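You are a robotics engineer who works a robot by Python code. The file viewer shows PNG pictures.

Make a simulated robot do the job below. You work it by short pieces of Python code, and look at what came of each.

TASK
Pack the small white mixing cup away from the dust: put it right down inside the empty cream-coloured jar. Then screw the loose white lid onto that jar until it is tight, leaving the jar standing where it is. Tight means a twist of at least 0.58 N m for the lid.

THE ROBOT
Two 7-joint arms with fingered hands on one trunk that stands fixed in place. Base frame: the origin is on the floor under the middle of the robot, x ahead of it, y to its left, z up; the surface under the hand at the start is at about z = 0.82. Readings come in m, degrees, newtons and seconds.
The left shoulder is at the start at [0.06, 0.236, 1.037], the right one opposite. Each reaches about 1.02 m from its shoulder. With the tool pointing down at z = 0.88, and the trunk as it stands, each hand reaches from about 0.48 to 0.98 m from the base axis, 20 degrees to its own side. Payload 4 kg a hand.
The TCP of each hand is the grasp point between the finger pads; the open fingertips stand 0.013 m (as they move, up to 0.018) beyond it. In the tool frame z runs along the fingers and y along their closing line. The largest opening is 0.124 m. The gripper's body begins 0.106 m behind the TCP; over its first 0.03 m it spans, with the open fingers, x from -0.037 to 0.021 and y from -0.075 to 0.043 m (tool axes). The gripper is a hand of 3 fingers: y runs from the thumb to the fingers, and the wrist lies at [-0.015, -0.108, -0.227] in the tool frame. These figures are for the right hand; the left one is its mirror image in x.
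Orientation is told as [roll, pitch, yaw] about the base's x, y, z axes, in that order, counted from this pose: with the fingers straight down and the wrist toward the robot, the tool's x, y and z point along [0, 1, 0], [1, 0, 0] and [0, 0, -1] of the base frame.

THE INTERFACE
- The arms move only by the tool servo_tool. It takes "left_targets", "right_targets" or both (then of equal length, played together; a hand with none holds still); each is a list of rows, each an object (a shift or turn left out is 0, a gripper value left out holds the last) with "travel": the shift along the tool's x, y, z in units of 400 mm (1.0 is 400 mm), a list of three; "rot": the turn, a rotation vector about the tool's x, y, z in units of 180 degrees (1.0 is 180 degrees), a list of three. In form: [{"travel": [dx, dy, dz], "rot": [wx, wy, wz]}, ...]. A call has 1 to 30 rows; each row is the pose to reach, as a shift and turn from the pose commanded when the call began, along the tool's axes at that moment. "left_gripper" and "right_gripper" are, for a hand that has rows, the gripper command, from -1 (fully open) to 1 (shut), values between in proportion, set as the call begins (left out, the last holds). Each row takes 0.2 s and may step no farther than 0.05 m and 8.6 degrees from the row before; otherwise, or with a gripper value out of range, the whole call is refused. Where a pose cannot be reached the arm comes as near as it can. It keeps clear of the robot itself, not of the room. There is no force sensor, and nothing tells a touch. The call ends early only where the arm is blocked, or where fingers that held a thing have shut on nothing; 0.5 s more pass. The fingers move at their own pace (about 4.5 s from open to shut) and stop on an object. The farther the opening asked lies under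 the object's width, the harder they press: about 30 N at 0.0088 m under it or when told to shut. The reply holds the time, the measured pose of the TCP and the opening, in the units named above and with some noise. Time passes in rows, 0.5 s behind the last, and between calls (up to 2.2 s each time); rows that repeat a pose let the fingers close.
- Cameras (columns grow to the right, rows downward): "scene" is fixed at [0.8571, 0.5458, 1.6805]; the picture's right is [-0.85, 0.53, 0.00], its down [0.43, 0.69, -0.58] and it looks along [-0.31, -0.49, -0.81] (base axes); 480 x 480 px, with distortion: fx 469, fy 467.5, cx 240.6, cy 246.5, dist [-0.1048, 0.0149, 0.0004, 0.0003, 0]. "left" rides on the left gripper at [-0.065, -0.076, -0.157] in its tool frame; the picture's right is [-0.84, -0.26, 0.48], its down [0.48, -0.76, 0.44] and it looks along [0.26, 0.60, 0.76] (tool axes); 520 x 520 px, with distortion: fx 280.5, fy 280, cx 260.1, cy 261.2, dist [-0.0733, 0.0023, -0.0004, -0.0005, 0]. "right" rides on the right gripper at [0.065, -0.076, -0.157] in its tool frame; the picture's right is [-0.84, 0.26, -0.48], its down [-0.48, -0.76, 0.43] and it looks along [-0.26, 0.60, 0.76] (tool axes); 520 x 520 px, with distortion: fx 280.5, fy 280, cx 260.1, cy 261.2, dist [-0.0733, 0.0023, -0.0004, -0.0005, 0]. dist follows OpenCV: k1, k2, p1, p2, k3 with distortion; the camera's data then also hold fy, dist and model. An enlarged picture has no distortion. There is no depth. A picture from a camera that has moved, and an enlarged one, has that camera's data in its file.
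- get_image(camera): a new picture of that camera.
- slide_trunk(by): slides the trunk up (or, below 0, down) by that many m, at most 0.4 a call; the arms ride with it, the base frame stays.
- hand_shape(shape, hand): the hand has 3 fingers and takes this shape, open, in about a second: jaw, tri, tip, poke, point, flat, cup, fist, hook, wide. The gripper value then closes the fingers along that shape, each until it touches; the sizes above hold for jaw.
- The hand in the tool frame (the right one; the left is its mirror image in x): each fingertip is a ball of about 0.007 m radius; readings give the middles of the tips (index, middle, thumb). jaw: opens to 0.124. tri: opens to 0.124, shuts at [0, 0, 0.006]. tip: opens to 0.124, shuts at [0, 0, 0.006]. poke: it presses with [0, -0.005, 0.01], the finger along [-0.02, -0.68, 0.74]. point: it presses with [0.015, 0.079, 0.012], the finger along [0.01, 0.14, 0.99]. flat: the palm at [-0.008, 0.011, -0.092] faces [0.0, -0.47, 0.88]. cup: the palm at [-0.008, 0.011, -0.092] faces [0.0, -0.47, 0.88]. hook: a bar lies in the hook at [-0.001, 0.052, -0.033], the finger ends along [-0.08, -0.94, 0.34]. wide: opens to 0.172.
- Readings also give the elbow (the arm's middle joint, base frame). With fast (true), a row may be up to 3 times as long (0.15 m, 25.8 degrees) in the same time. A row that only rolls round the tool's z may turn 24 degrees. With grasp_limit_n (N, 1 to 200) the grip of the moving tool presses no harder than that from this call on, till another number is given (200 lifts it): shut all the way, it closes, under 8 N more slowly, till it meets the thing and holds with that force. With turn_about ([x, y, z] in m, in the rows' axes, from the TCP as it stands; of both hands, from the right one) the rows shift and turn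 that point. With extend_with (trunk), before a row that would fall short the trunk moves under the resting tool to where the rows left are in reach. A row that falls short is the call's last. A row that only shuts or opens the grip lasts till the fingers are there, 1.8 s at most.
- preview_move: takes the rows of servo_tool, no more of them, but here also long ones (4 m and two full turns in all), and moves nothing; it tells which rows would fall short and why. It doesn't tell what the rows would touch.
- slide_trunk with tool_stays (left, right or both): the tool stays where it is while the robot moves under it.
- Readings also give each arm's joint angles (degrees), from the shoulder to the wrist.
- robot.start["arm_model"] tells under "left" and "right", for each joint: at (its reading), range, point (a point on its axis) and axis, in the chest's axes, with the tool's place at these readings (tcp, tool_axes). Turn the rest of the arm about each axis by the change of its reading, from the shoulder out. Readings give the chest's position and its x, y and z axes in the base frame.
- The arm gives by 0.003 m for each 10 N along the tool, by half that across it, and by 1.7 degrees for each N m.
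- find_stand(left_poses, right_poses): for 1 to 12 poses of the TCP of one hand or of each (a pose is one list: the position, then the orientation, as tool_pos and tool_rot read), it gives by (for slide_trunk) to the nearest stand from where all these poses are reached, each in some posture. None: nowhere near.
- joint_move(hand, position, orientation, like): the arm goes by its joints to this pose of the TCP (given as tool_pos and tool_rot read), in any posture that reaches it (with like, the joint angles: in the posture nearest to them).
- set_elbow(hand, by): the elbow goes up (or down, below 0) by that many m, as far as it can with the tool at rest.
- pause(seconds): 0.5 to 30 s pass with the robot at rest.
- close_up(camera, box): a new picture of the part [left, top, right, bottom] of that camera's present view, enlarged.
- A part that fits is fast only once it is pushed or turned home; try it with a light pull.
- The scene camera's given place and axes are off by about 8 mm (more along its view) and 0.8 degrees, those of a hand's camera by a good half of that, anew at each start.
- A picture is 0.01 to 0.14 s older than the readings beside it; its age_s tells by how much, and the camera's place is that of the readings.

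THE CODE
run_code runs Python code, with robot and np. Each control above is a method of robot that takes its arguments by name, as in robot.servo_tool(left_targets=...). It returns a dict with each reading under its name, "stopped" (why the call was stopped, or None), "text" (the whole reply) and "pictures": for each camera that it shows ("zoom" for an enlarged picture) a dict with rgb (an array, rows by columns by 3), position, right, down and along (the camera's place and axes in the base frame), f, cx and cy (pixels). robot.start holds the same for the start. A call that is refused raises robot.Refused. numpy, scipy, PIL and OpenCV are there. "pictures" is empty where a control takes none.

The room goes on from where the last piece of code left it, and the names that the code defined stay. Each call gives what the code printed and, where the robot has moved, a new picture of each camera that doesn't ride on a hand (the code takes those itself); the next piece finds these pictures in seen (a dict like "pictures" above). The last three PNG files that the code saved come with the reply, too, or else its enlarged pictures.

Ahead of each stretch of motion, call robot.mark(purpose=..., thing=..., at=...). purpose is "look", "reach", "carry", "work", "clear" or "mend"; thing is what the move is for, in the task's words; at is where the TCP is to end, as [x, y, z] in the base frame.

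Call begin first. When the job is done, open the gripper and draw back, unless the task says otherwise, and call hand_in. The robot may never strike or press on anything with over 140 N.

Request:
begin()

```text
The code runs in /workdir/runs/start0.
clock: 0.0
left_tool_pos: [0.5301, 0.343, 1.1828]
left_tool_rot: [0.0, 0.1, 0.0]
left_gripper_width: 0.1237
left_shape: jaw
left_fingertips: [[-0.008, 0.0692, 0.0055], [0.0092, 0.0689, 0.0049], [-0.0001, -0.0684, 0.0016]]
left_joint angles: [0.7, -7.5, 2.5, 104.3, -23.1, 47.2, 5.5]
left_elbow: [0.0472, 0.3702, 1.41]
right_tool_pos: [0.6942, -0.1273, 1.2129]
right_tool_rot: [0.0, 0.1, 0.0]
right_gripper_width: 0.1238
right_shape: jaw
right_fingertips: [[0.0079, 0.0696, 0.0053], [-0.0096, 0.0693, 0.0046], [0.0, -0.069, 0.0018]]
right_joint angles: [-32.0, 24.5, -13.3, 71.7, -27.6, 56.7, 24.1]
right_elbow: [0.2348, -0.2602, 1.3946]
trunk travel left (down, up): [-0.4, 0.19]
chest position: [0.0022, 0.0005, 1.0357]
chest axes: [[1.0, 0.0004, -0.0016], [-0.0004, 1.0, -0.0005], [0.0016, 0.0005, 1.0]]
at 0 s; pictures: scene
```

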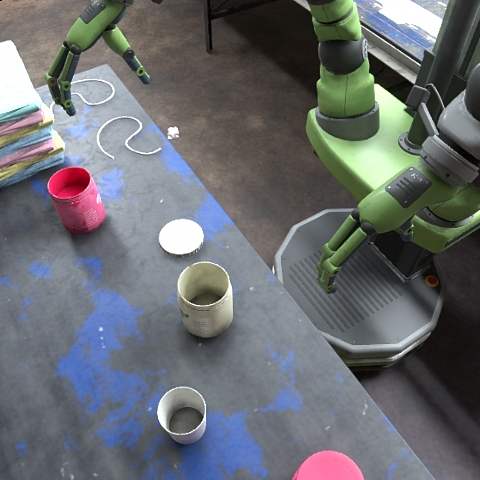

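```python
import json
from PIL import Image
print(robot.start.keys())
print(robot.start['arm_model'])
sc=robot.start['pictures']['scene']
print({k:v for k,v in sc.items() if k!='rgb'})
z1=robot.close_up(camera='scene',box=[140,205,270,345])
z2=robot.close_up(camera='scene',box=[140,375,225,460])
l=robot.get_image(camera='left'); r=robot.get_image(camera='right')
print(z1['text']); print({k:v for k,v in z1['pictures']['zoom'].items() if k!='rgb'})
Image.fromarray(z1['pictures']['zoom']['rgb']).save('a.png')
Image.fromarray(z2['pictures']['zoom']['rgb']).save('b.png')
Image.fromarray(np.hstack([l['pictures']['left']['rgb'],r['pictures']['right']['rgb']])).save('c.png')
```

```text
dict_keys(['stopped', 'text', 'clock', 'left_tool_pos', 'left_tool_rot', 'left_gripper_width', 'left_shape', 'left_fingertips', 'left_joint angles', 'left_elbow', 'right_tool_pos', 'right_tool_rot', 'right_gripper_width', 'right_shape', 'right_fingertips', 'right_joint angles', 'right_elbow', 'trunk travel left (down, up)', 'chest position', 'chest axes', 'pictures', 'arm_model'])
{'left': {'at': [0.71, -7.46, 2.53, 104.33, -23.14, 47.23, 5.48], 'range': [[-129.0, 129.0], [-84.0, 118.0], [-147.0, 147.0], [2.0, 147.0], [-164.0, 164.0], [-115.0, 115.0], [-172.0, 172.0]], 'point': [[0.0586, 0.1761, -0.1612], [0.0584, 0.2351, 0.0005], [0.0427, 0.2754, 0.1117], [0.0451, 0.37, 0.3763], [0.1677, 0.3747, 0.4011], [0.4184, 0.3572, 0.3757], [0.4606, 0.3572, 0.3199]], 'axis': [[-0.0015, 0.3424, 0.9396], [-0.0118, 0.9395, -0.3424], [0.1313, -0.338, -0.932], [0.0319, 0.941, -0.3368], [-0.9925, 0.0696, 0.1005], [0.0757, 0.9954, 0.0582], [-0.6034, -0.0007, 0.7974]], 'slides': [False, False, False, False, False, False, False], 'tcp': [0.5264, 0.3422, 0.1492], 'tool_axes': [[-0.0004, 1.0, 0.0005], [1.0, 0.0004,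 0.002], [0.002, 0.0005, -1.0]]}, 'right': {'at': [-31.99, 24.47, -13.32, 71.7, -27.63, 56.74, 24.13], 'range': [[-129.0, 129.0], [-84.0, 118.0], [-147.0, 147.0], [2.0, 147.0], [-164.0, 164.0], [-115.0, 115.0], [-172.0, 172.0]], 'point': [[0.0586, -0.177, -0.1614], [0.0584, -0.2361, 0.0003], [0.1001, -0.2488, 0.1113], [0.2318, -0.2629, 0.3592], [0.3457, -0.2311, 0.4002], [0.583, -0.1447, 0.4061], [0.6252, -0.1446, 0.3502]], 'axis': [[0.0015, 0.3434, -0.9392], [-0.5303, 0.7965, 0.2904], [0.3499, -0.1064, 0.9307], [-0.338, 0.9122, 0.2314], [0.9394, 0.3421, 0.0234], [-0.3263, 0.9127, -0.2461], [0.6035, 0.0007, -0.7974]], 'slides': [False, False, False, False, False, False, False], 'tcp': [0.691, -0.1294, 0.1796], 'tool_axes': [[-0.0004, 1.0, 0.0006], [1.0, 0.0004, 0.0021], [0.0021, 0.0006, -1.0]]}}
{'position': array([0.8571, 0.5458, 1.6805]), 'right': array([-0.8484,  0.5293,  0.    ]), 'down': array([ 0.43  ,  0.6892, -0.5831]), 'along': array([-0.3087, -0.4947, -0.8124]), 'f': 469.0, 'cx': 240.6, 'cy': 246.5, 'fy': 467.5, 'dist': array([-0.1048,  0.0149,  0.0004,  0.0003,  0.    ]), 'model': 'radial', 'age_s': 0.105}
3.39 times; it has an f, cx and cy of its own
{'position': array([0.8571, 0.5458, 1.6805]), 'right': array([-0.8484,  0.5293,  0.    ]), 'down': array([ 0.43  ,  0.6892, -0.5831]), 'along': array([-0.3087, -0.4947, -0.8124]), 'f': 1589.7, 'cx': 362.0, 'cy': 141.9, 'age_s': 0.105}
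at 0 s; pictures: a.png, b.png, c.png
```

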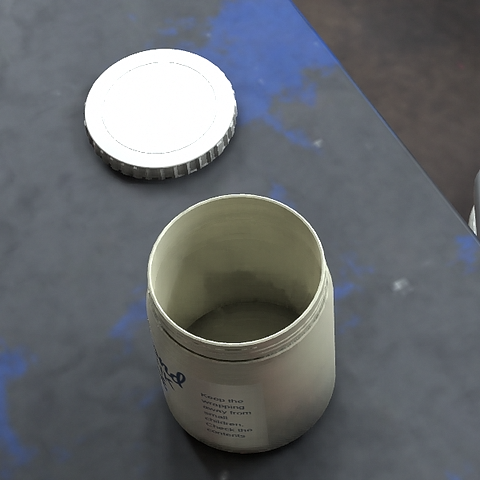

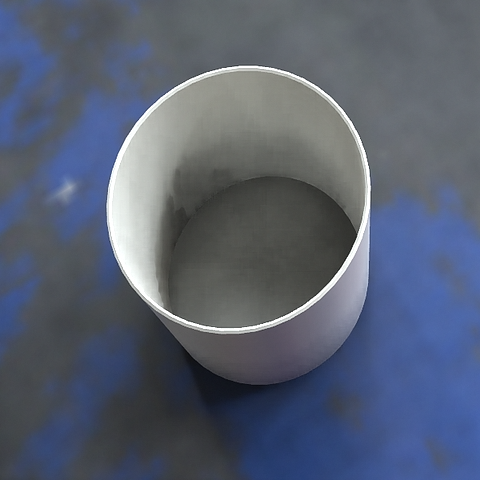

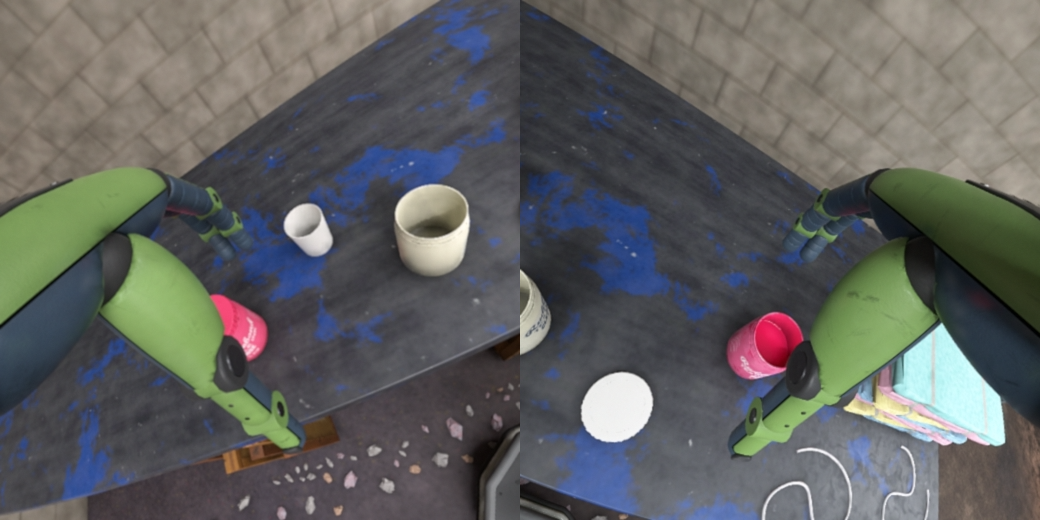

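```python
zl1=robot.close_up(camera='left',box=[380,175,485,280])['pictures']['zoom']
zl2=robot.close_up(camera='left',box=[265,185,355,275])['pictures']['zoom']
zr1=robot.close_up(camera='right',box=[50,360,145,455])['pictures']['zoom']
zs1=z1['pictures']['zoom']; zs2=z2['pictures']['zoom']
for n,z in zip('abc',[zl1,zl2,zr1]):
    Image.fromarray(z['rgb']).save(n+'.png'); print({k:v for k,v in z.items() if k!='rgb'}, z['rgb'].shape)
```

```text
{'position': array([0.4554, 0.2795, 1.3386]), 'right': array([-0.2565, -0.838 , -0.4815]), 'down': array([-0.76  ,  0.4826, -0.4352]), 'along': array([ 0.5971,  0.2544, -0.7607]), 'f': 1238.4, 'cx': -537.3, 'cy': 418.3, 'age_s': 0.101} (520, 520, 3)
{'position': array([0.4554, 0.2795, 1.3386]), 'right': array([-0.2565, -0.838 , -0.4815]), 'down': array([-0.76  ,  0.4826, -0.4352]), 'along': array([ 0.5971,  0.2544, -0.7607]), 'f': 1594.6, 'cx': -27.7, 'cy': 440.1, 'age_s': 0.101} (520, 520, 3)
{'position': array([ 0.6181, -0.0626,  1.3707]), 'right': array([ 0.2568, -0.8367,  0.4835]), 'down': array([-0.7613, -0.4834, -0.4321]), 'along': array([ 0.5954, -0.2572, -0.7612]), 'f': 1297.1, 'cx': 1064.1, 'cy': -466.9, 'age_s': 0.085} (520, 520, 3)
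at 0 s; pictures: a.png, b.png, c.png
```

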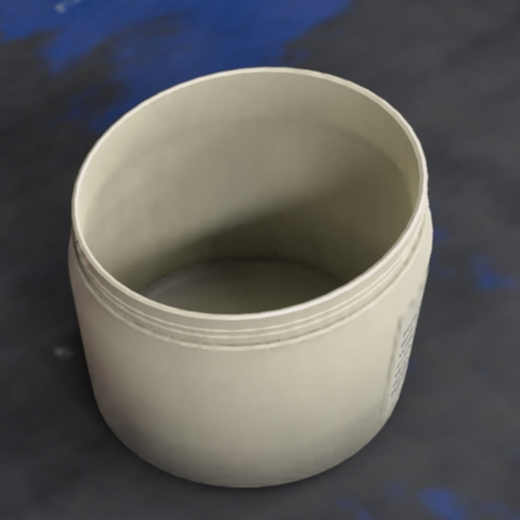

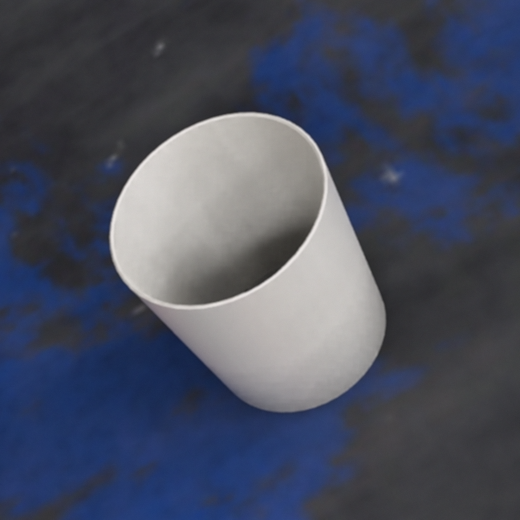

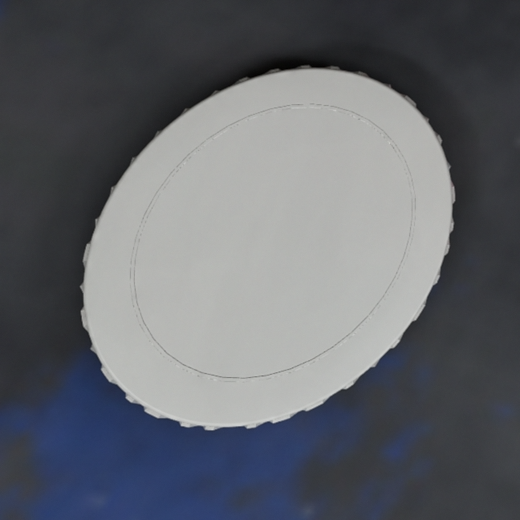

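```python
import cv2
from scipy.optimize import least_squares
from scipy.ndimage import map_coordinates, gaussian_filter
from scipy.spatial.transform import Rotation as Rot
np.set_printoptions(precision=4,suppress=True)
def camR(c):
    M=np.array([c['right'],c['down'],c['along']],float)
    U,_,Vt=np.linalg.svd(M); return U@Vt
def proj(c,P):
    P=np.atleast_2d(P); q=(P-c['position'])@camR(c).T
    x=q[:,0]/q[:,2]; y=q[:,1]/q[:,2]
    if 'dist' in c:
        k1,k2,p1,p2,k3=c['dist']; r2=x*x+y*y; s=1+k1*r2+k2*r2**2+k3*r2**3
        x,y=x*s+2*p1*x*y+p2*(r2+2*x*x), y*s+p1*(r2+2*y*y)+2*p2*x*y
    return np.c_[c['f']*x+c['cx'],c.get('fy',c['f'])*y+c['cy']]
def rays(c,uv):
    uv=np.atleast_2d(np.array(uv,float))
    K=np.array([[c['f'],0,c['cx']],[0,c.get('fy',c['f']),c['cy']],[0,0,1]])
    n=cv2.undistortPoints(uv.reshape(-1,1,2),K,np.array(c.get('dist',np.zeros(5)),float)).reshape(-1,2)
    d=np.c_[n,np.ones(len(n))]@camR(c); return d/np.linalg.norm(d,axis=1)[:,None]
def onz(c,uv,z):
    d=rays(c,uv); return c['position']+d*((z-c['position'][2])/d[:,2])[:,None]
def circ(x,y,z,r,n=180):
    t=np.linspace(0,2*np.pi,n,endpoint=False); return np.c_[x+r*np.cos(t),y+r*np.sin(t),np.full(n,z)]
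def fitc(P):
    A=np.c_[2*P[:,0],2*P[:,1],np.ones(len(P))]; s=np.linalg.lstsq(A,(P[:,:2]**2).sum(1),rcond=None)[0]
    r=np.sqrt(s[2]+s[0]**2+s[1]**2); return s[0],s[1],r,np.std(np.hypot(P[:,0]-s[0],P[:,1]-s[1])-r)
def refine(c,pts,w=5,n=90,sign=-1):
    e=cv2.fitEllipse(np.array(pts,np.float32)); g=gaussian_filter(c['rgb'].astype(float).mean(2),0.7)
    for it in range(2):
        (cx,cy),(a,b),ang=e; t=np.linspace(0,2*np.pi,n,endpoint=False); A=np.radians(ang)
        R=np.array([[np.cos(A),-np.sin(A)],[np.sin(A),np.cos(A)]])
        p=np.c_[a/2*np.cos(t),b/2*np.sin(t)]@R.T+[cx,cy]; N=np.c_[np.cos(t)/a,np.sin(t)/b]@R.T; N/=np.linalg.norm(N,axis=1)[:,None]
        s=np.arange(-w,w+.01,.25); out=[]
        for pi,ni in zip(p,N):
            v=map_coordinates(g,[pi[1]+s*ni[1],pi[0]+s*ni[0]],order=1); d=np.gradient(gaussian_filter(v,2))*sign
            out.append(pi+s[np.argmax(d)]*ni)
        out=np.array(out); e=cv2.fitEllipse(out.astype(np.float32)); w=3
    return out
def multi(views,x0):
    def res(p):
        o=[]
        for c,uv in views:
            P=onz(c,uv,p[2]); o.append(np.hypot(P[:,0]-p[0],P[:,1]-p[1])-p[3])
        return np.concatenate(o)*1000
    s=least_squares(res,x0,loss='soft_l1',f_scale=.3); return s.x,np.std(s.fun)
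def draw(c,curves=(),pts=(),name=None):
    im=c['rgb'].copy()
    for P in curves:
        for u in proj(c,P): cv2.circle(im,(int(round(u[0])),int(round(u[1]))),0,(255,0,0),-1)
    for u in pts: cv2.circle(im,(int(round(u[0])),int(round(u[1]))),1,(0,255,0),-1)
    if name: Image.fromarray(im).save(name)
    return im
js=refine(zs1,[(148,275),(175,218),(245,194),(305,222),(326,268),(300,322),(232,346),(175,325)])
jl=refine(zl1,[(72,212),(130,112),(270,67),(390,103),(427,180),(370,272),(230,320),(110,285)])
cs=refine(zs2,[(107,208),(150,108),(248,66),(340,108),(370,185),(330,285),(228,333),(135,290)])
cl=refine(zl2,[(110,238),(150,155),(245,112),(310,138),(327,185),(290,265),(195,308),(130,290)])
ls=refine(zs1,[(85,112),(110,66),(165,48),(220,70),(236,105),(212,150),(155,168),(102,150)])
lr=refine(zr1,[(84,295),(140,155),(310,69),(420,115),(451,215),(385,350),(230,426),(115,385)])
for nm,v in [('jar',[(zs1,js),(zl1,jl)]),('cup',[(zs2,cs),(zl2,cl)]),('lid',[(zs1,ls),(zr1,lr)])]:
    x,y,r,_=fitc(onz(*v[0],0.9)); p,e=multi(v,[x,y,.9,r]); print(nm,p,e)
    for z in [p[2]-.01,p[2],p[2]+.01]:
        print('  ',round(z,4),[np.array(fitc(onz(c,uv,z))) for c,uv in v])
Image.fromarray(np.hstack([draw(zs1,pts=np.r_[js,ls]),draw(zs2,pts=cs)])).save('a.png')
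Image.fromarray(np.hstack([draw(zl1,pts=jl),draw(zl2,pts=cl),draw(zr1,pts=lr)])).save('b.png')
```

```text
jar [0.6813 0.1385 0.9549 0.0473] 0.35679189985612275
   0.9449 [array([0.679 , 0.1325, 0.0478, 0.0003]), array([0.6871, 0.1352, 0.0486, 0.0001])]
   0.9549 [array([0.6814, 0.1381, 0.0472, 0.0003]), array([0.6812, 0.1388, 0.0474, 0.0001])]
   0.9649 [array([0.6838, 0.1438, 0.0465, 0.0003]), array([0.6753, 0.1425, 0.0462, 0.0001])]
cup [0.821  0.3094 0.9177 0.0395] 0.8399694634103633
   0.9077 [array([0.821 , 0.3053, 0.0399, 0.0001]), array([0.8292, 0.3112, 0.0406, 0.0001])]
   0.9177 [array([0.8215, 0.3084, 0.0394, 0.0001]), array([0.8206, 0.3105, 0.0396, 0.0001])]
   0.9277 [array([0.822 , 0.3115, 0.0389, 0.0001]), array([0.8119, 0.3098, 0.0387, 0.0001])]
lid [ 0.6307 -0.0688  0.8289  0.0507] 1.5536126663563758
   0.8189 [array([ 0.6303, -0.0767,  0.0506,  0.0004]), array([ 0.6295, -0.0684,  0.0521,  0.0003])]
   0.8289 [array([ 0.6329, -0.0695,  0.05  ,  0.0004]), array([ 0.6293, -0.0682,  0.0511,  0.0003])]
   0.8389 [array([ 0.6356, -0.0623,  0.0494,  0.0004]), array([ 0.6291, -0.0681,  0.0502,  0.0003])]
at 0 s; pictures: a.png, b.png
```

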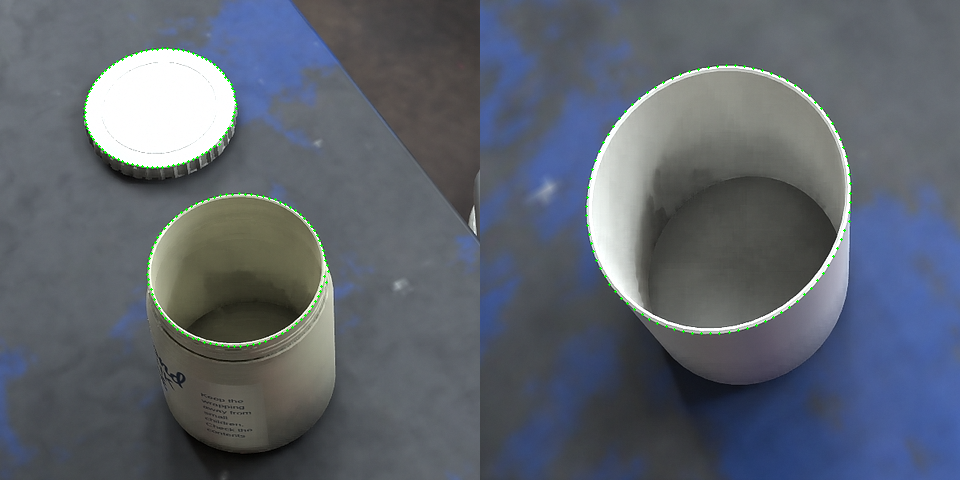

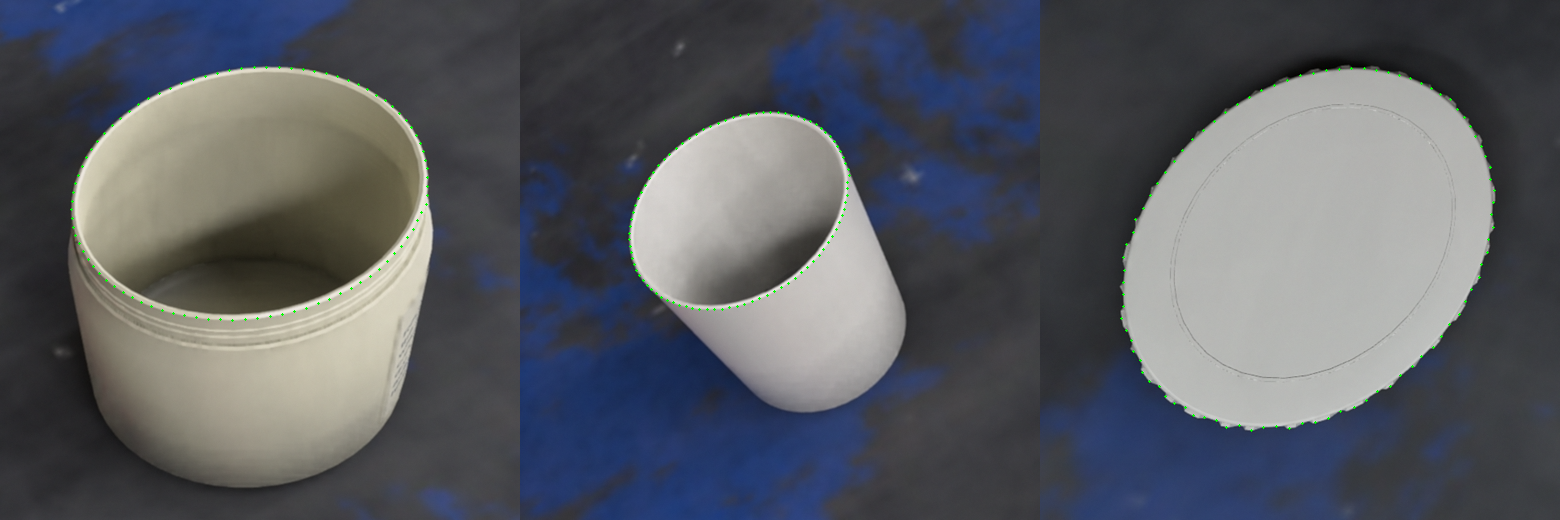

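```python
h1=robot.close_up(camera='scene',box=[35,0,165,130])['pictures']['zoom']
h2=robot.close_up(camera='scene',box=[300,140,470,310])['pictures']['zoom']
h3=robot.close_up(camera='left',box=[190,275,290,375])['pictures']['zoom']
zj=robot.close_up(camera='scene',box=[165,258,245,338])['pictures']['zoom']
Image.fromarray(np.hstack([h1['rgb'],h2['rgb']])).resize((1920,960),Image.LANCZOS).save('a.png')
Image.fromarray(h3['rgb']).save('b.png')
Image.fromarray(zj['rgb']).resize((960,960),Image.LANCZOS).save('c.png')
L0=l['pictures']['left']; R0=r['pictures']['right']
print(onz(sc,[(329,451),(293,480),(364,480)],0.93), onz(sc,[(84,215)],.82), onz(L0,[(245,338)],.82))
print('table edge',onz(sc,[(107,66),(275,272),(435,478)],.82))
```

```text
Traceback (most recent call last):
  File "code4", line 9, in <module>
    L0=l['pictures']['left']; R0=r['pictures']['right']
                                 ~^^^^^^^^^^^^
IndexError: invalid index to scalar variable.
at 0 s; pictures: a.png, b.png, c.png
```

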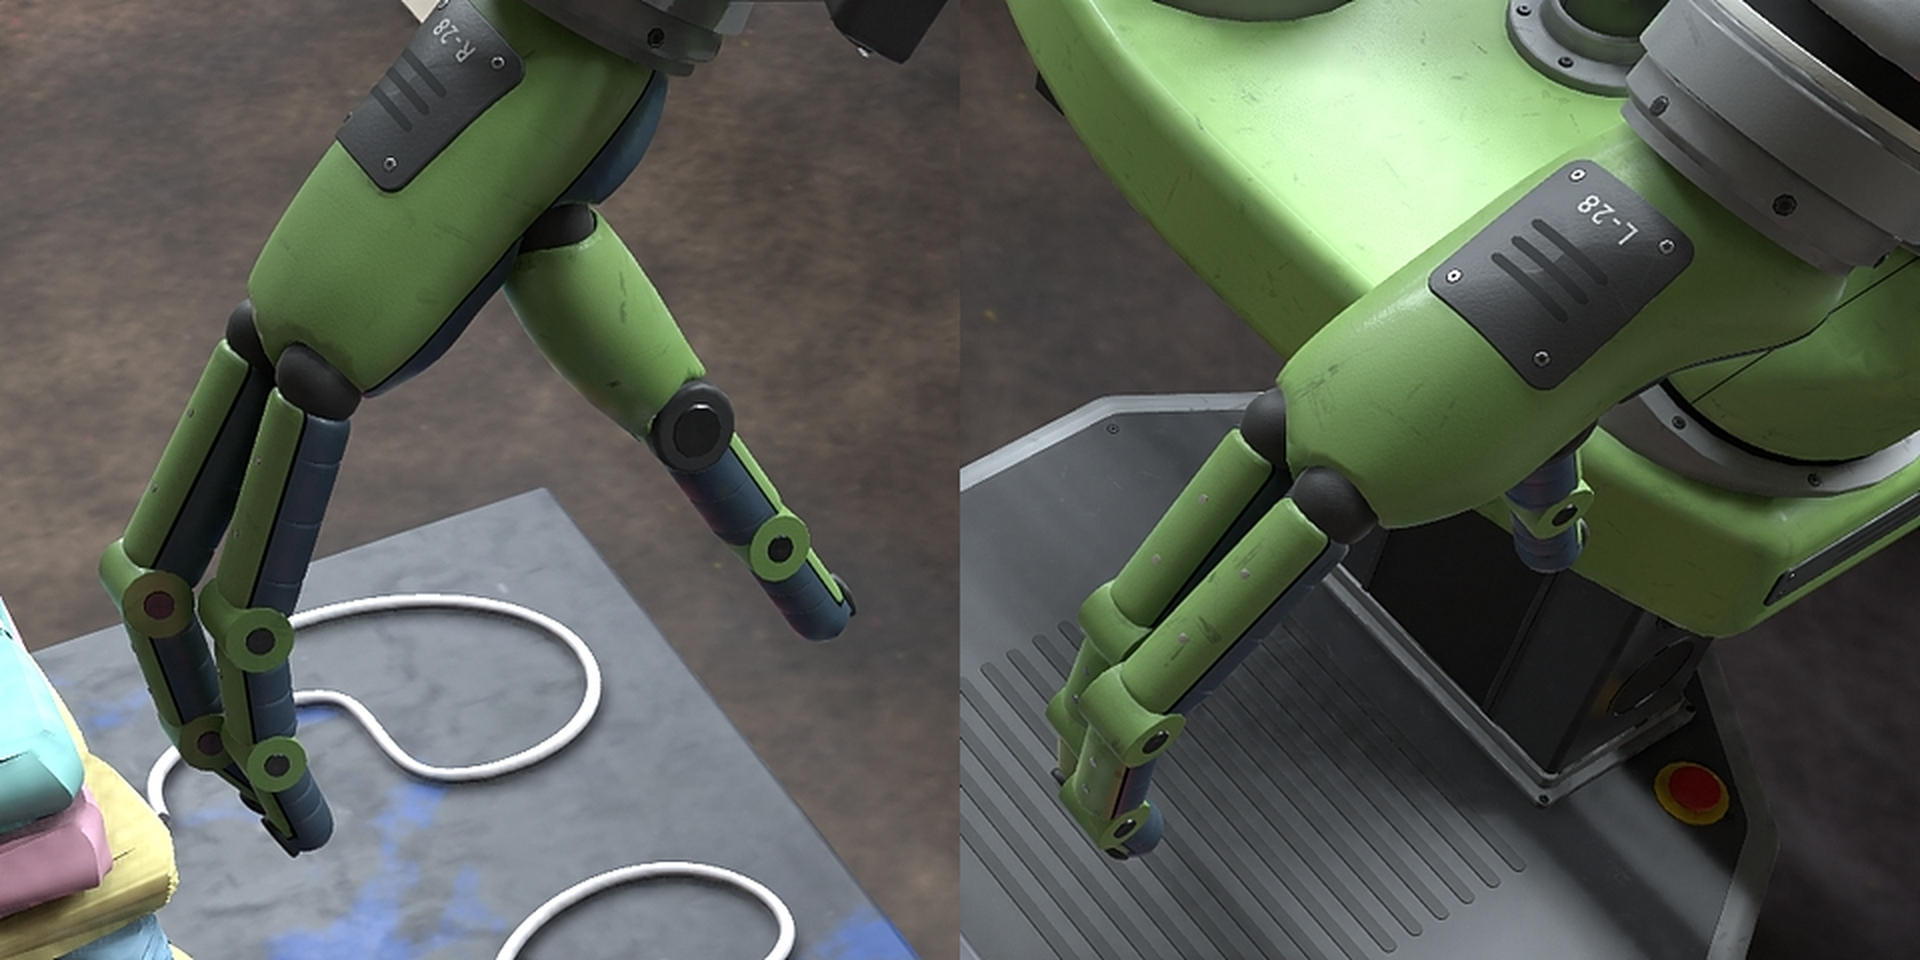

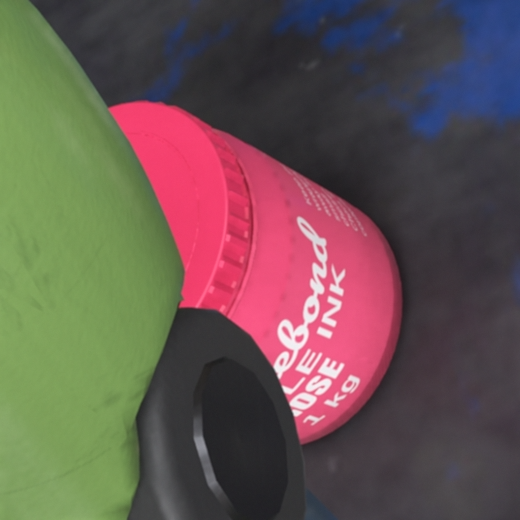

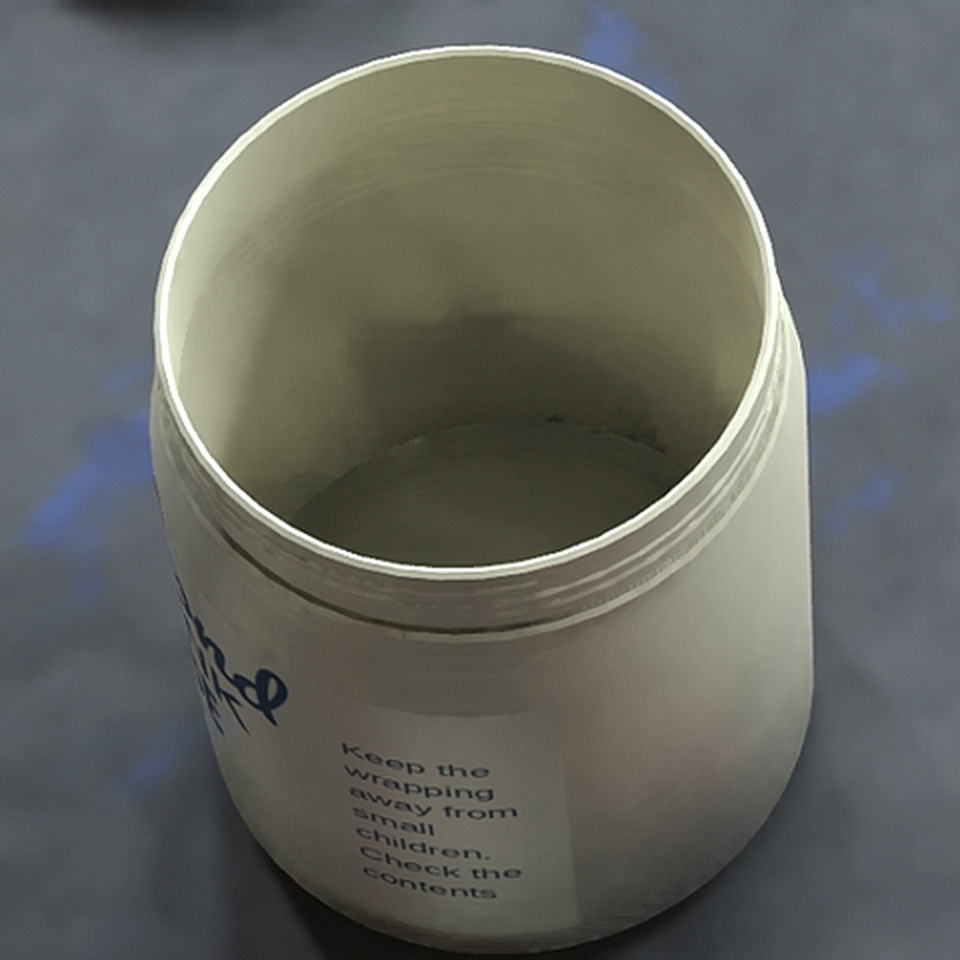

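```python
L0=l['pictures']['left']; R0=robot.get_image(camera='right')['pictures']['right']
print(onz(sc,[(329,451),(293,480),(364,480)],0.95), onz(sc,[(84,215)],.82), onz(L0,[(245,338)],.82))
print('table edge',onz(sc,[(107,66),(275,272),(435,478)],.82))
B0=np.array([[0,1,0],[1,0,0],[0,0,-1.]]).T
def rpy2R(a): return Rot.from_euler('xyz',a,degrees=True).as_matrix()@B0
def R2rpy(R): return Rot.from_matrix(R@B0.T).as_euler('xyz',degrees=True)
def pose(s,h): return np.array(s[h+'_tool_pos']),rpy2R(s[h+'_tool_rot'])
p,R=pose(robot.start,'right')
tips=np.array(robot.start['right_fingertips'])@R.T+p
uv=proj(h1,tips)*2; print(uv)
off=np.mean([uv[0]-[310,828],uv[2]-[822,612]],0); print(off,uv[0]-[310,828])
for nm,u,x in [('mcp',(318,382),.012),('pip',(260,641),.02),('dip',(278,765),.018),('tip',(310,828),.008),('tb',(555,225),.005),('tm',(700,428),.014),('ti',(780,548),.01),('tt',(822,612),0)]:
    d=rays(h1,(np.array(u)+off)/2)[0]@R; o=(h1['position']-p)@R
    print(nm,o+d*(x-o[0])/d[0])
# cup bottom
cbs=np.array([(200,362),(230,379),(265,384),(300,377),(335,355),(357,325)]); cbl=np.array([(250,402),(290,412),(330,402),(362,377),(382,343)])
print('cup bottom',multi([(zs2,cbs),(zl2,cbl)],[.82,.31,.82,.033]))
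for z in [.81,.815,.82,.825]:
    print(z,np.hypot(*(onz(zs2,cbs,z)[:,:2]-[.8215,.3084]).T),np.hypot(*(onz(zl2,cbl,z)[:,:2]-[.8206,.3105]).T))
jo=refine(zj,np.array([(155,320),(250,130),(480,45),(700,130),(780,300),(680,500),(440,578),(230,495)])/2,w=3)
ji=refine(zj,np.array([(167,320),(260,138),(480,55),(692,138),(768,300),(672,492),(440,567),(238,487)])/2,w=3,sign=1)
print(fitc(onz(zj,jo,.955)),fitc(onz(zj,ji,.955)))
cv_=[circ(.6813,.1385,z,rr) for z,rr in [(.955,.047),(.937,.047),(.925,.052),(.83,.052),(.82,.047)]]
Image.fromarray(np.hstack([np.pad(draw(zj,cv_),((0,40),(0,0),(0,0))),draw(zl1,cv_)])).save('a.png')
```

```text
[[0.6667 0.4887 0.95  ]
 [0.7354 0.4932 0.95  ]
 [0.6489 0.5493 0.95  ]] [[ 0.8001 -0.257   0.82  ]] [[0.6989 0.5422 0.82  ]]
table edge [[ 0.5151 -0.8194  0.82  ]
 [ 0.5029  0.1195  0.82  ]
 [ 0.5067  0.6165  0.82  ]]
[[305.4042 806.8387]
 [280.1791 764.2033]
 [824.9997 589.6107]]
[ -0.798  -21.7753] [ -4.5958 -21.1613]
mcp [ 0.012   0.0362 -0.0979]
pip [ 0.02    0.0668 -0.0512]
dip [ 0.018   0.0721 -0.0198]
tip [0.008  0.0687 0.0054]
tb [ 0.005  -0.0235 -0.1115]
tm [ 0.014  -0.0428 -0.063 ]
ti [ 0.01   -0.0572 -0.0254]
tt [ 0.     -0.068   0.0016]
cup bottom (array([0.8211, 0.31  , 0.8256, 0.0321]), np.float64(0.35960756374146163))
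0.81 [0.0317 0.0303 0.0295 0.0294 0.0302 0.031 ] [0.0306 0.0248 0.0219 0.0224 0.0267]
0.815 [0.032  0.0311 0.0305 0.0307 0.0313 0.0318] [0.0306 0.0268 0.0251 0.0253 0.0282]
0.82 [0.0325 0.0319 0.0317 0.0319 0.0324 0.0326] [0.0311 0.0291 0.0283 0.0282 0.0299]
0.825 [0.0329 0.0328 0.0328 0.0331 0.0335 0.0335] [0.0318 0.0316 0.0315 0.0313 0.0319]
(np.float64(0.6816046893255213), np.float64(0.1383993491113129), np.float64(0.047162402341137166), np.float64(0.00015519059873850003)) (np.float64(0.681645794778571), np.float64(0.1383891493954702), np.float64(0.04528741113762988), np.float64(6.435617141921734e-05))
at 0 s; pictures: a.png
```

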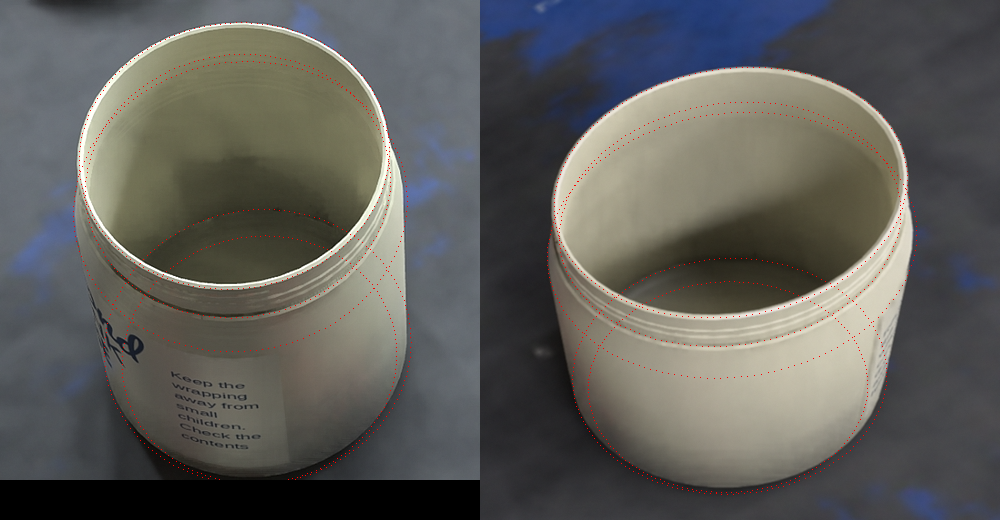

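```python
for nm,u,x in [('mcp',(248,328),-.014),('pip',(158,603),-.002),('dip',(208,742),-.001),('tip',(281,786),-.0095)]:
    d=rays(h1,(np.array(u)+off)/2)[0]@R; o=(h1['position']-p)@R
    print(nm,o+d*(x-o[0])/d[0])
f1=robot.close_up(camera='right',box=[250,165,360,275])['pictures']['zoom']
f2=robot.close_up(camera='right',box=[190,330,330,470])['pictures']['zoom']
f3=robot.close_up(camera='left',box=[160,165,270,275])['pictures']['zoom']
f4=robot.close_up(camera='left',box=[190,325,330,465])['pictures']['zoom']
pl,Rl=pose(robot.start,'left'); tl=np.array(robot.start['left_fingertips'])@Rl.T+pl
def up(im,k=2): return cv2.resize(im,None,fx=k,fy=k,interpolation=cv2.INTER_CUBIC)
Image.fromarray(up(np.hstack([draw(f1,pts=proj(f1,tips)),draw(f2,pts=proj(f2,tips))]),1.5)).save('a.png')
Image.fromarray(up(np.hstack([draw(f3,pts=proj(f3,tl)),draw(f4,pts=proj(f4,tl))]),1.5)).save('b.png')
```

```text
mcp [-0.014   0.0421 -0.099 ]
pip [-0.002   0.0817 -0.0534]
dip [-0.001   0.0825 -0.0182]
tip [-0.0095  0.0693  0.0045]
at 0 s; pictures: a.png, b.png
```

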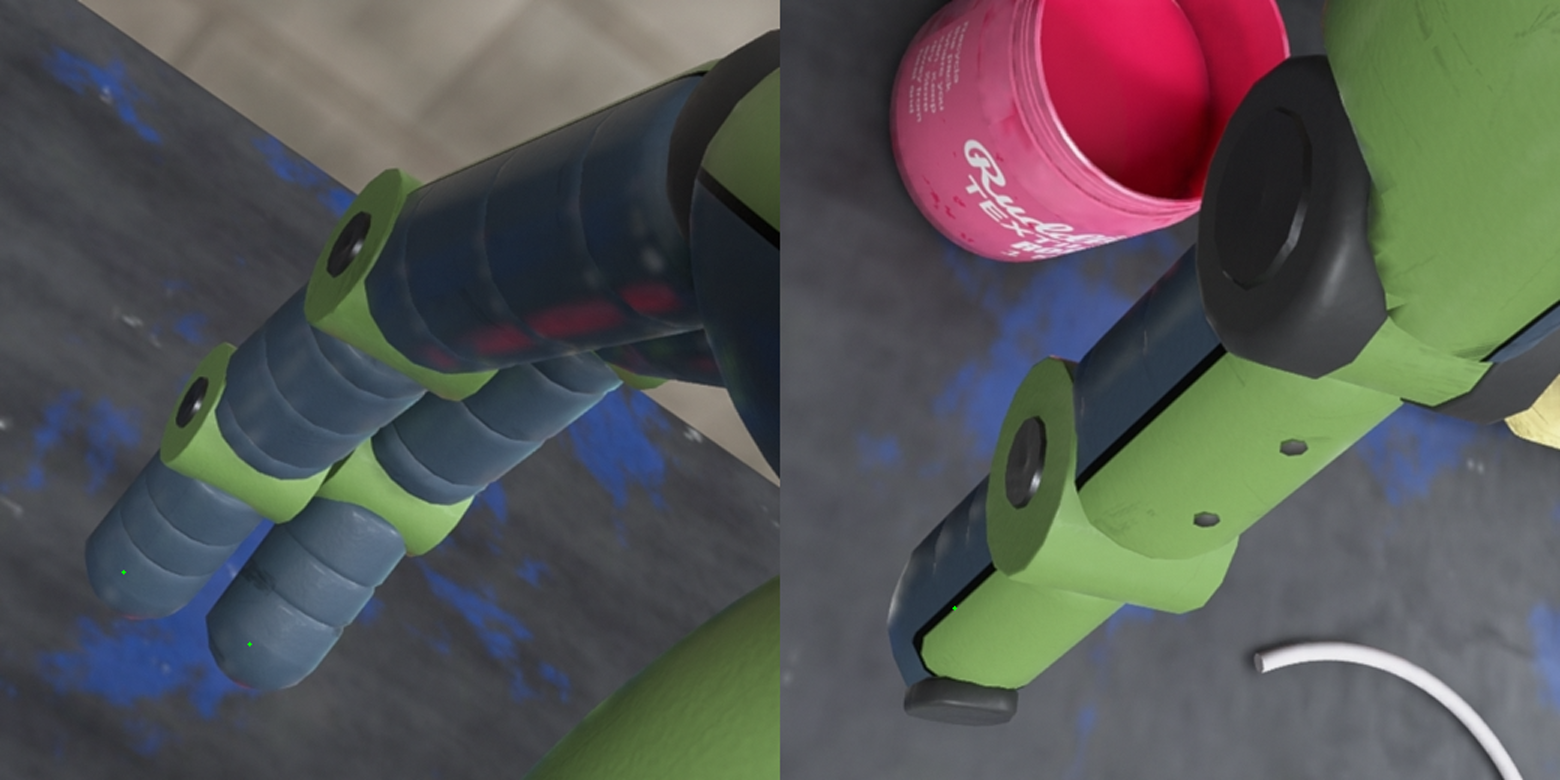

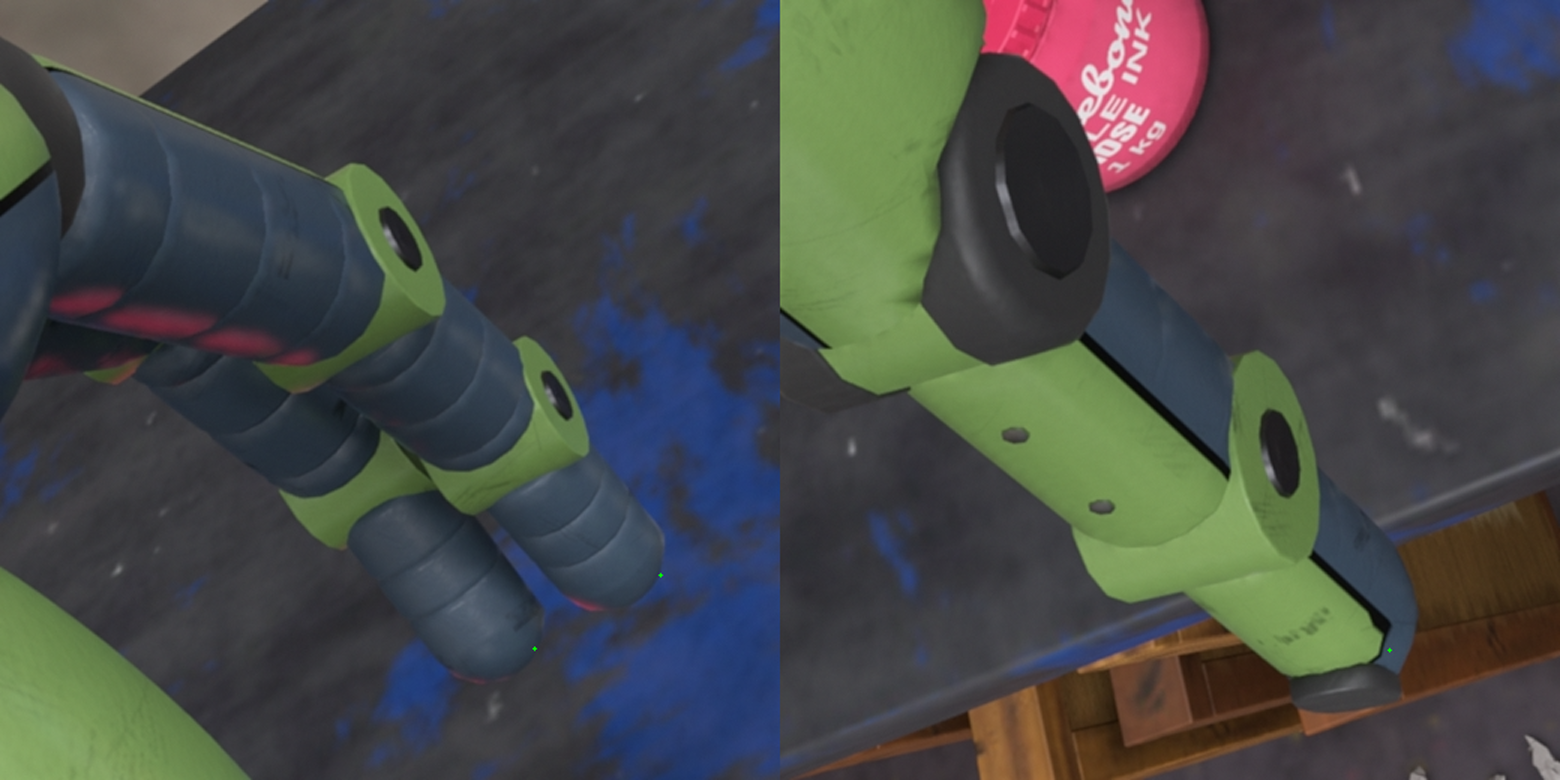

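```python
AM=robot.start['arm_model']; S=robot.start
def chest(s): return np.array(s['chest position']),np.array(s['chest axes']).T
def fk(h,q,ch=None):
    m=AM[h]; Rm=np.eye(3); t=np.zeros(3); pts=[]
    for i in range(7):
        a=np.array(m['axis'][i]); a/=np.linalg.norm(a); pt=np.array(m['point'][i]); pts.append(Rm@pt+t)
        Ri=cv2.Rodrigues(a*np.radians(q[i]-m['at'][i]))[0]; t=Rm@(pt-Ri@pt)+t; Rm=Rm@Ri
    cp,cR=ch or chest(S)
    return cR@(Rm@np.array(m['tcp'])+t)+cp, cR@Rm@np.array(m['tool_axes']).T, np.array(pts)@cR.T+cp
def ik(h,P,Rt,q0,ch=None,w=2e-5):
    rg=np.array(AM[h]['range']); q0=np.clip(np.array(q0,float),rg[:,0]+3.1,rg[:,1]-3.1)
    def f(q):
        a,b,_=fk(h,q,ch); return np.r_[a-P,.2*Rot.from_matrix(b@Rt.T).as_rotvec(),w*(q-q0)]
    s=least_squares(f,q0,bounds=(rg[:,0]+3,rg[:,1]-3),x_scale=50); return s.x,np.linalg.norm(s.fun[:6])
CMD={'left':(np.array(S['left_tool_pos']),rpy2R([0,0,0])),'right':(np.array(S['right_tool_pos']),rpy2R([0,0,0]))}
def rows(h,poses):
    p0,R0_=CMD[h]
    return [{'travel':(R0_.T@(P-p0)/.4).tolist(),'rot':(Rot.from_matrix(R0_.T@Q).as_rotvec()/np.pi).tolist()} for P,Q in poses]
def ease(n): t=np.arange(1,n+1)/n; return t*t*(3-2*t)
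def bez(C,t):
    C=[np.array(c,float) for c in C]
    while len(C)>1: C=[a*(1-t)+b*t for a,b in zip(C[:-1],C[1:])]
    return C[0]
def path(h,P,Q,n,via=(),start=None):
    p0,R0_=start or CMD[h]; w=Rot.from_matrix(Q@R0_.T).as_rotvec()
    return [(bez([p0,*via,P],t),Rot.from_rotvec(w*t).as_matrix()@R0_) for t in ease(n)]
def show(s,hs):
    for h in hs: print(h,'pos',s[h+'_tool_pos'],'rot',s[h+'_tool_rot'],'cmd',CMD[h][0],R2rpy(CMD[h][1]).round(2),'w',s[h+'_gripper_width'],'\n  tips',s[h+'_fingertips'],'q',s[h+'_joint angles'])
    print('t',s['clock'],'stopped',s['stopped'],'chest',s['chest position'])
def go(left=None,right=None,**kw):
    global S
    a=dict(kw); hs=[]
    for h,ps in (('left',left),('right',right)):
        if ps: a[h+'_targets']=rows(h,ps); hs.append(h)
    S=robot.servo_tool(**a)
    for h,ps in (('left',left),('right',right)):
        if ps: CMD[h]=ps[-1]
    show(S,hs)
    if S['stopped']: print(S['text'])
    return S
JAR=np.array([.6815,.1385,.955])
for dz in [0,.15]:
  ch=(chest(S)[0]+[0,0,dz],chest(S)[1])
  for sg in (1,-1):
    q=S['right_joint angles']
    for yaw in range(30,sg*200,sg*20):
        q,e=ik('right',JAR,rpy2R([0,0,yaw]),q,ch); print(dz,yaw,q.round(0),round(e,4),fk('right',q,ch)[2][3].round(2))
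        if e>.003: break
```

```text
0 30 [-35.  48.  -4.  81. -30.  27.  21.] 0.0 [ 0.33 -0.15  1.32]
0 50 [-20.  50.  15.  78. -27.  31.  -6.] 0.0 [ 0.36 -0.2   1.29]
0 70 [-11.  55.  29.  71. -23.  41. -32.] 0.0 [ 0.4  -0.23  1.25]
0 90 [ -8.  62.  38.  60. -21.  57. -54.] 0.0 [ 0.42 -0.22  1.21]
0 110 [-11.  70.  42.  44. -20.  76. -73.] 0.0 [ 0.43 -0.18  1.17]
0 130 [-22.  83.  41.  12. -21. 102. -95.] 0.0028 [ 0.42 -0.08  1.11]
0 150 [ -23.   83.   40.   12.  -23.  109. -112.] 0.0231 [ 0.42 -0.07  1.11]
0 30 [-35.  48.  -4.  81. -30.  27.  21.] 0.0 [ 0.33 -0.15  1.32]
0 10 [-48.  51. -20.  81. -31.  30.  46.] 0.0 [ 0.29 -0.09  1.33]
0 -10 [-55.  56. -29.  76. -29.  40.  65.] 0.0 [ 0.28 -0.04  1.31]
0 -30 [-58.  62. -34.  68. -25.  55.  80.] 0.0 [ 0.27 -0.01  1.29]
0 -50 [-57.  69. -36.  56. -20.  72.  92.] 0.0 [0.29 0.01 1.25]
0 -70 [-52.  77. -37.  38. -15.  92. 104.] 0.0 [0.32 0.02 1.19]
0 -90 [-45.  87. -47.  14.  -2. 112. 117.] 0.0095 [0.36 0.01 1.12]
0.15 30 [-37.  60. -13.  86. -31.   9.  27.] 0.0 [ 0.36 -0.09  1.41]
0.15 50 [-18.  60.  11.  83. -36.  16.  -0.] 0.0 [ 0.4  -0.18  1.38]
0.15 70 [ -5.  66.  30.  76. -34.  29. -29.] 0.0 [ 0.43 -0.23  1.33]
0.15 90 [ -1.  74.  41.  65. -32.  46. -54.] 0.0 [ 0.45 -0.23  1.28]
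0.15 110 [ -3.  80.  46.  51. -30.  65. -75.] 0.0 [ 0.45 -0.2   1.24]
0.15 130 [-11.  88.  48.  30. -30.  87. -96.] 0.0 [ 0.45 -0.13  1.21]
0.15 150 [ -19.   94.   45.   12.  -32.  102. -117.] 0.0139 [ 0.42 -0.07  1.19]
0.15 30 [-37.  60. -13.  86. -31.   9.  27.] 0.0 [ 0.36 -0.09  1.41]
0.15 10 [-51.  65. -30.  85. -22.  13.  47.] 0.0 [ 0.31 -0.02  1.41]
0.15 -10 [-59.  71. -40.  81. -16.  24.  64.] 0.0 [0.28 0.03 1.39]
0.15 -30 [-61.  77. -44.  73. -10.  40.  79.] 0.0 [0.28 0.06 1.36]
0.15 -50 [-60.  83. -47.  62.  -5.  58.  93.] 0.0 [0.29 0.06 1.32]
0.15 -70 [-54.  88. -48.  46.  -1.  78. 106.] 0.0 [0.32 0.06 1.28]
0.15 -90 [-41.  99. -47.  13.   2. 105. 122.] 0.0006 [0.37 0.01 1.19]
0.15 -110 [-39.  98. -48.  12.  10. 110. 140.] 0.0192 [0.38 0.   1.19]
at 0 s; pictures: none, as the robot has not moved
```

```python
CUP=np.array([.821,.3095,.918])
Rc=rpy2R([0,-4,0]); g=np.array([-.004,.006,-.03])
Pg=CUP-Rc@g; Pa=Pg+[0,0,.066]; print(Pg,Pa)
ps=path('left',Pa,Rc,17,via=[Pa+[-.04,0,.12]])
print(robot.preview_move(left_targets=rows('left',ps))['text'])
robot.mark(purpose='reach',thing='small white mixing cup',at=Pg.tolist())
S=robot.hand_shape(shape='tip',hand='left'); show(S,['left'])
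S1=go(left=ps,left_gripper=0.82)
def snap(cam,box=None):
    r_=robot.get_image(camera=cam) if box is None else robot.close_up(camera=cam,box=[int(v) for v in box])
    c=r_['pictures'][cam if box is None else 'zoom']; c['cam']=cam; return c
L1=snap('left'); Image.fromarray(up(L1['rgb'])).save('a.png')
```

```text
[0.8171 0.3135 0.8877] [0.8171 0.3135 0.9537]
every row is in reach
left fingertips at the last pose, as now bent (base frame): [[0.885, 0.305, 0.955], [0.885, 0.322, 0.955], [0.747, 0.313, 0.948]]
left pos [0.5299, 0.3431, 1.1828] rot [-0.1, 0.1, 0.0] cmd [0.5301 0.343  1.1828] [0. 0. 0.] w 0.1227 
  tips [[0.0004, 0.0683, 0.0044], [0.0086, -0.0079, -0.055], [-0.0001, -0.0684, 0.0016]] q [0.7, -7.5, 2.5, 104.3, -23.1, 47.3, 5.4]
t 0.9 stopped None chest [0.0021, 0.0005, 1.0357]
left pos [0.8166, 0.3134, 0.955] rot [-0.1, -3.6, -0.2] cmd [0.8171 0.3135 0.9537] [ 0. -4.  0.] w 0.0088 
  tips [[-0.0006, 0.0132, 0.0045], [0.0085, -0.0071, -0.057], [-0.0015, -0.0113, 0.0067]] q [2.7, 38.9, -1.3, 76.2, -29.2, 24.7, 11.2]
t 5.5 stopped None chest [0.0023, 0.0001, 1.0369]
at 6 s; pictures: scene, a.png
```

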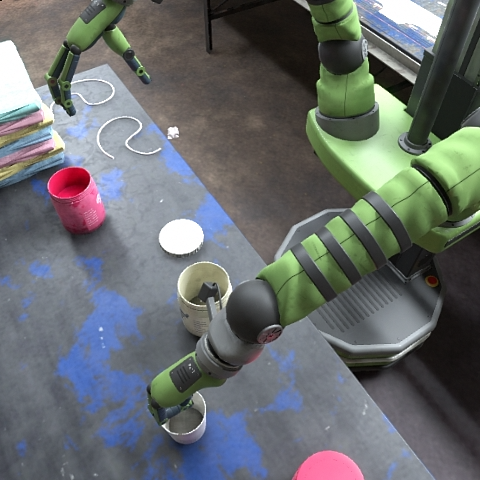

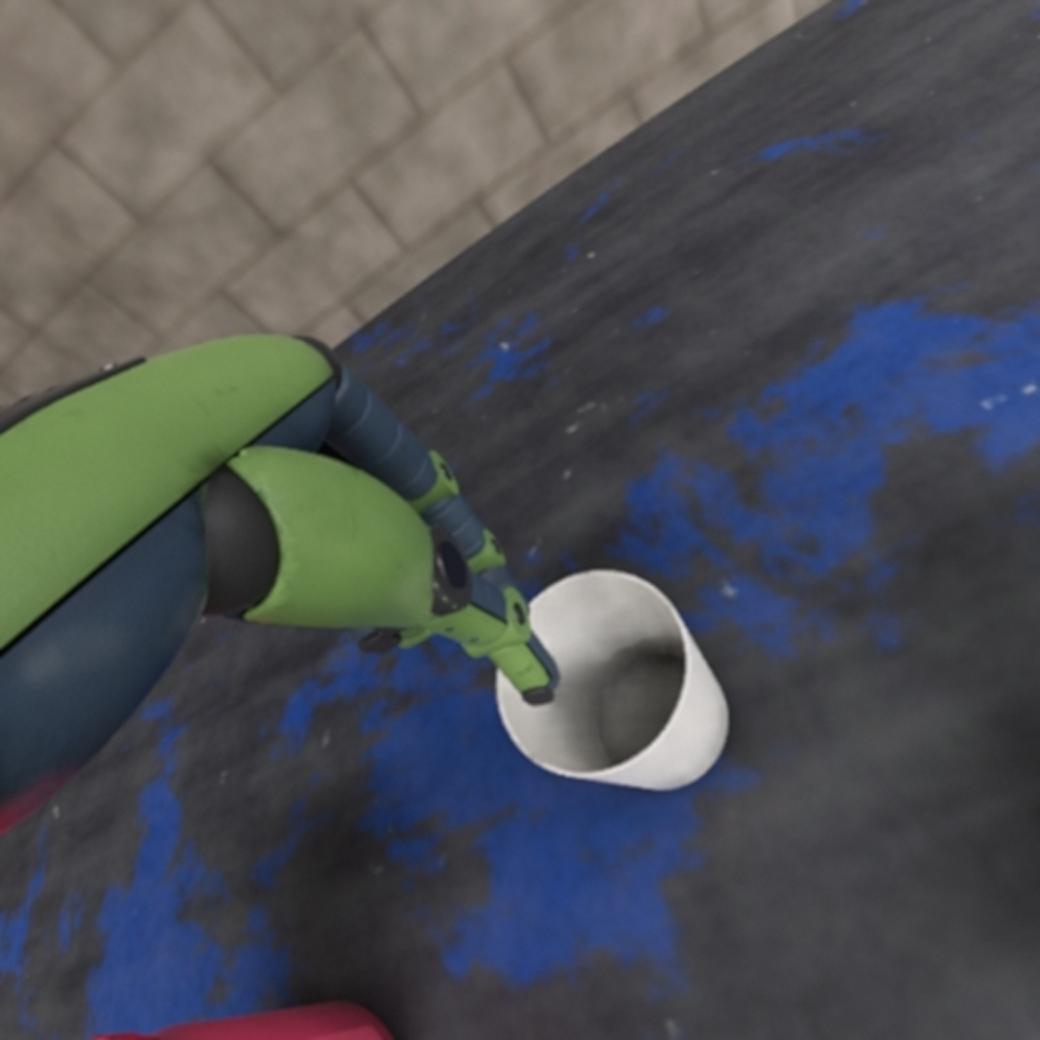

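```python
c1=snap('left',[200,215,380,400]); s1=snap('scene',[132,358,222,448]); sc1=snap('scene')
c1b=snap('left',[245,280,370,400])
Image.fromarray(up(c1['rgb'])).save('a.png'); Image.fromarray(up(s1['rgb'])).save('b.png')
print({k:v for k,v in c1.items() if k!='rgb'})
print(robot.get_image(camera='left').keys())
```

```text
{'position': array([0.7311, 0.2491, 1.1076]), 'right': array([-0.2258, -0.8382, -0.4963]), 'down': array([-0.7309,  0.4826, -0.4826]), 'along': array([ 0.644 ,  0.2537, -0.7217]), 'f': 763.6, 'cx': 174.5, 'cy': 127.8, 'age_s': 0.096, 'cam': 'left'}
dict_keys(['stopped', 'text', 'taken', 'pictures'])
at 6 s; pictures: a.png, b.png
```

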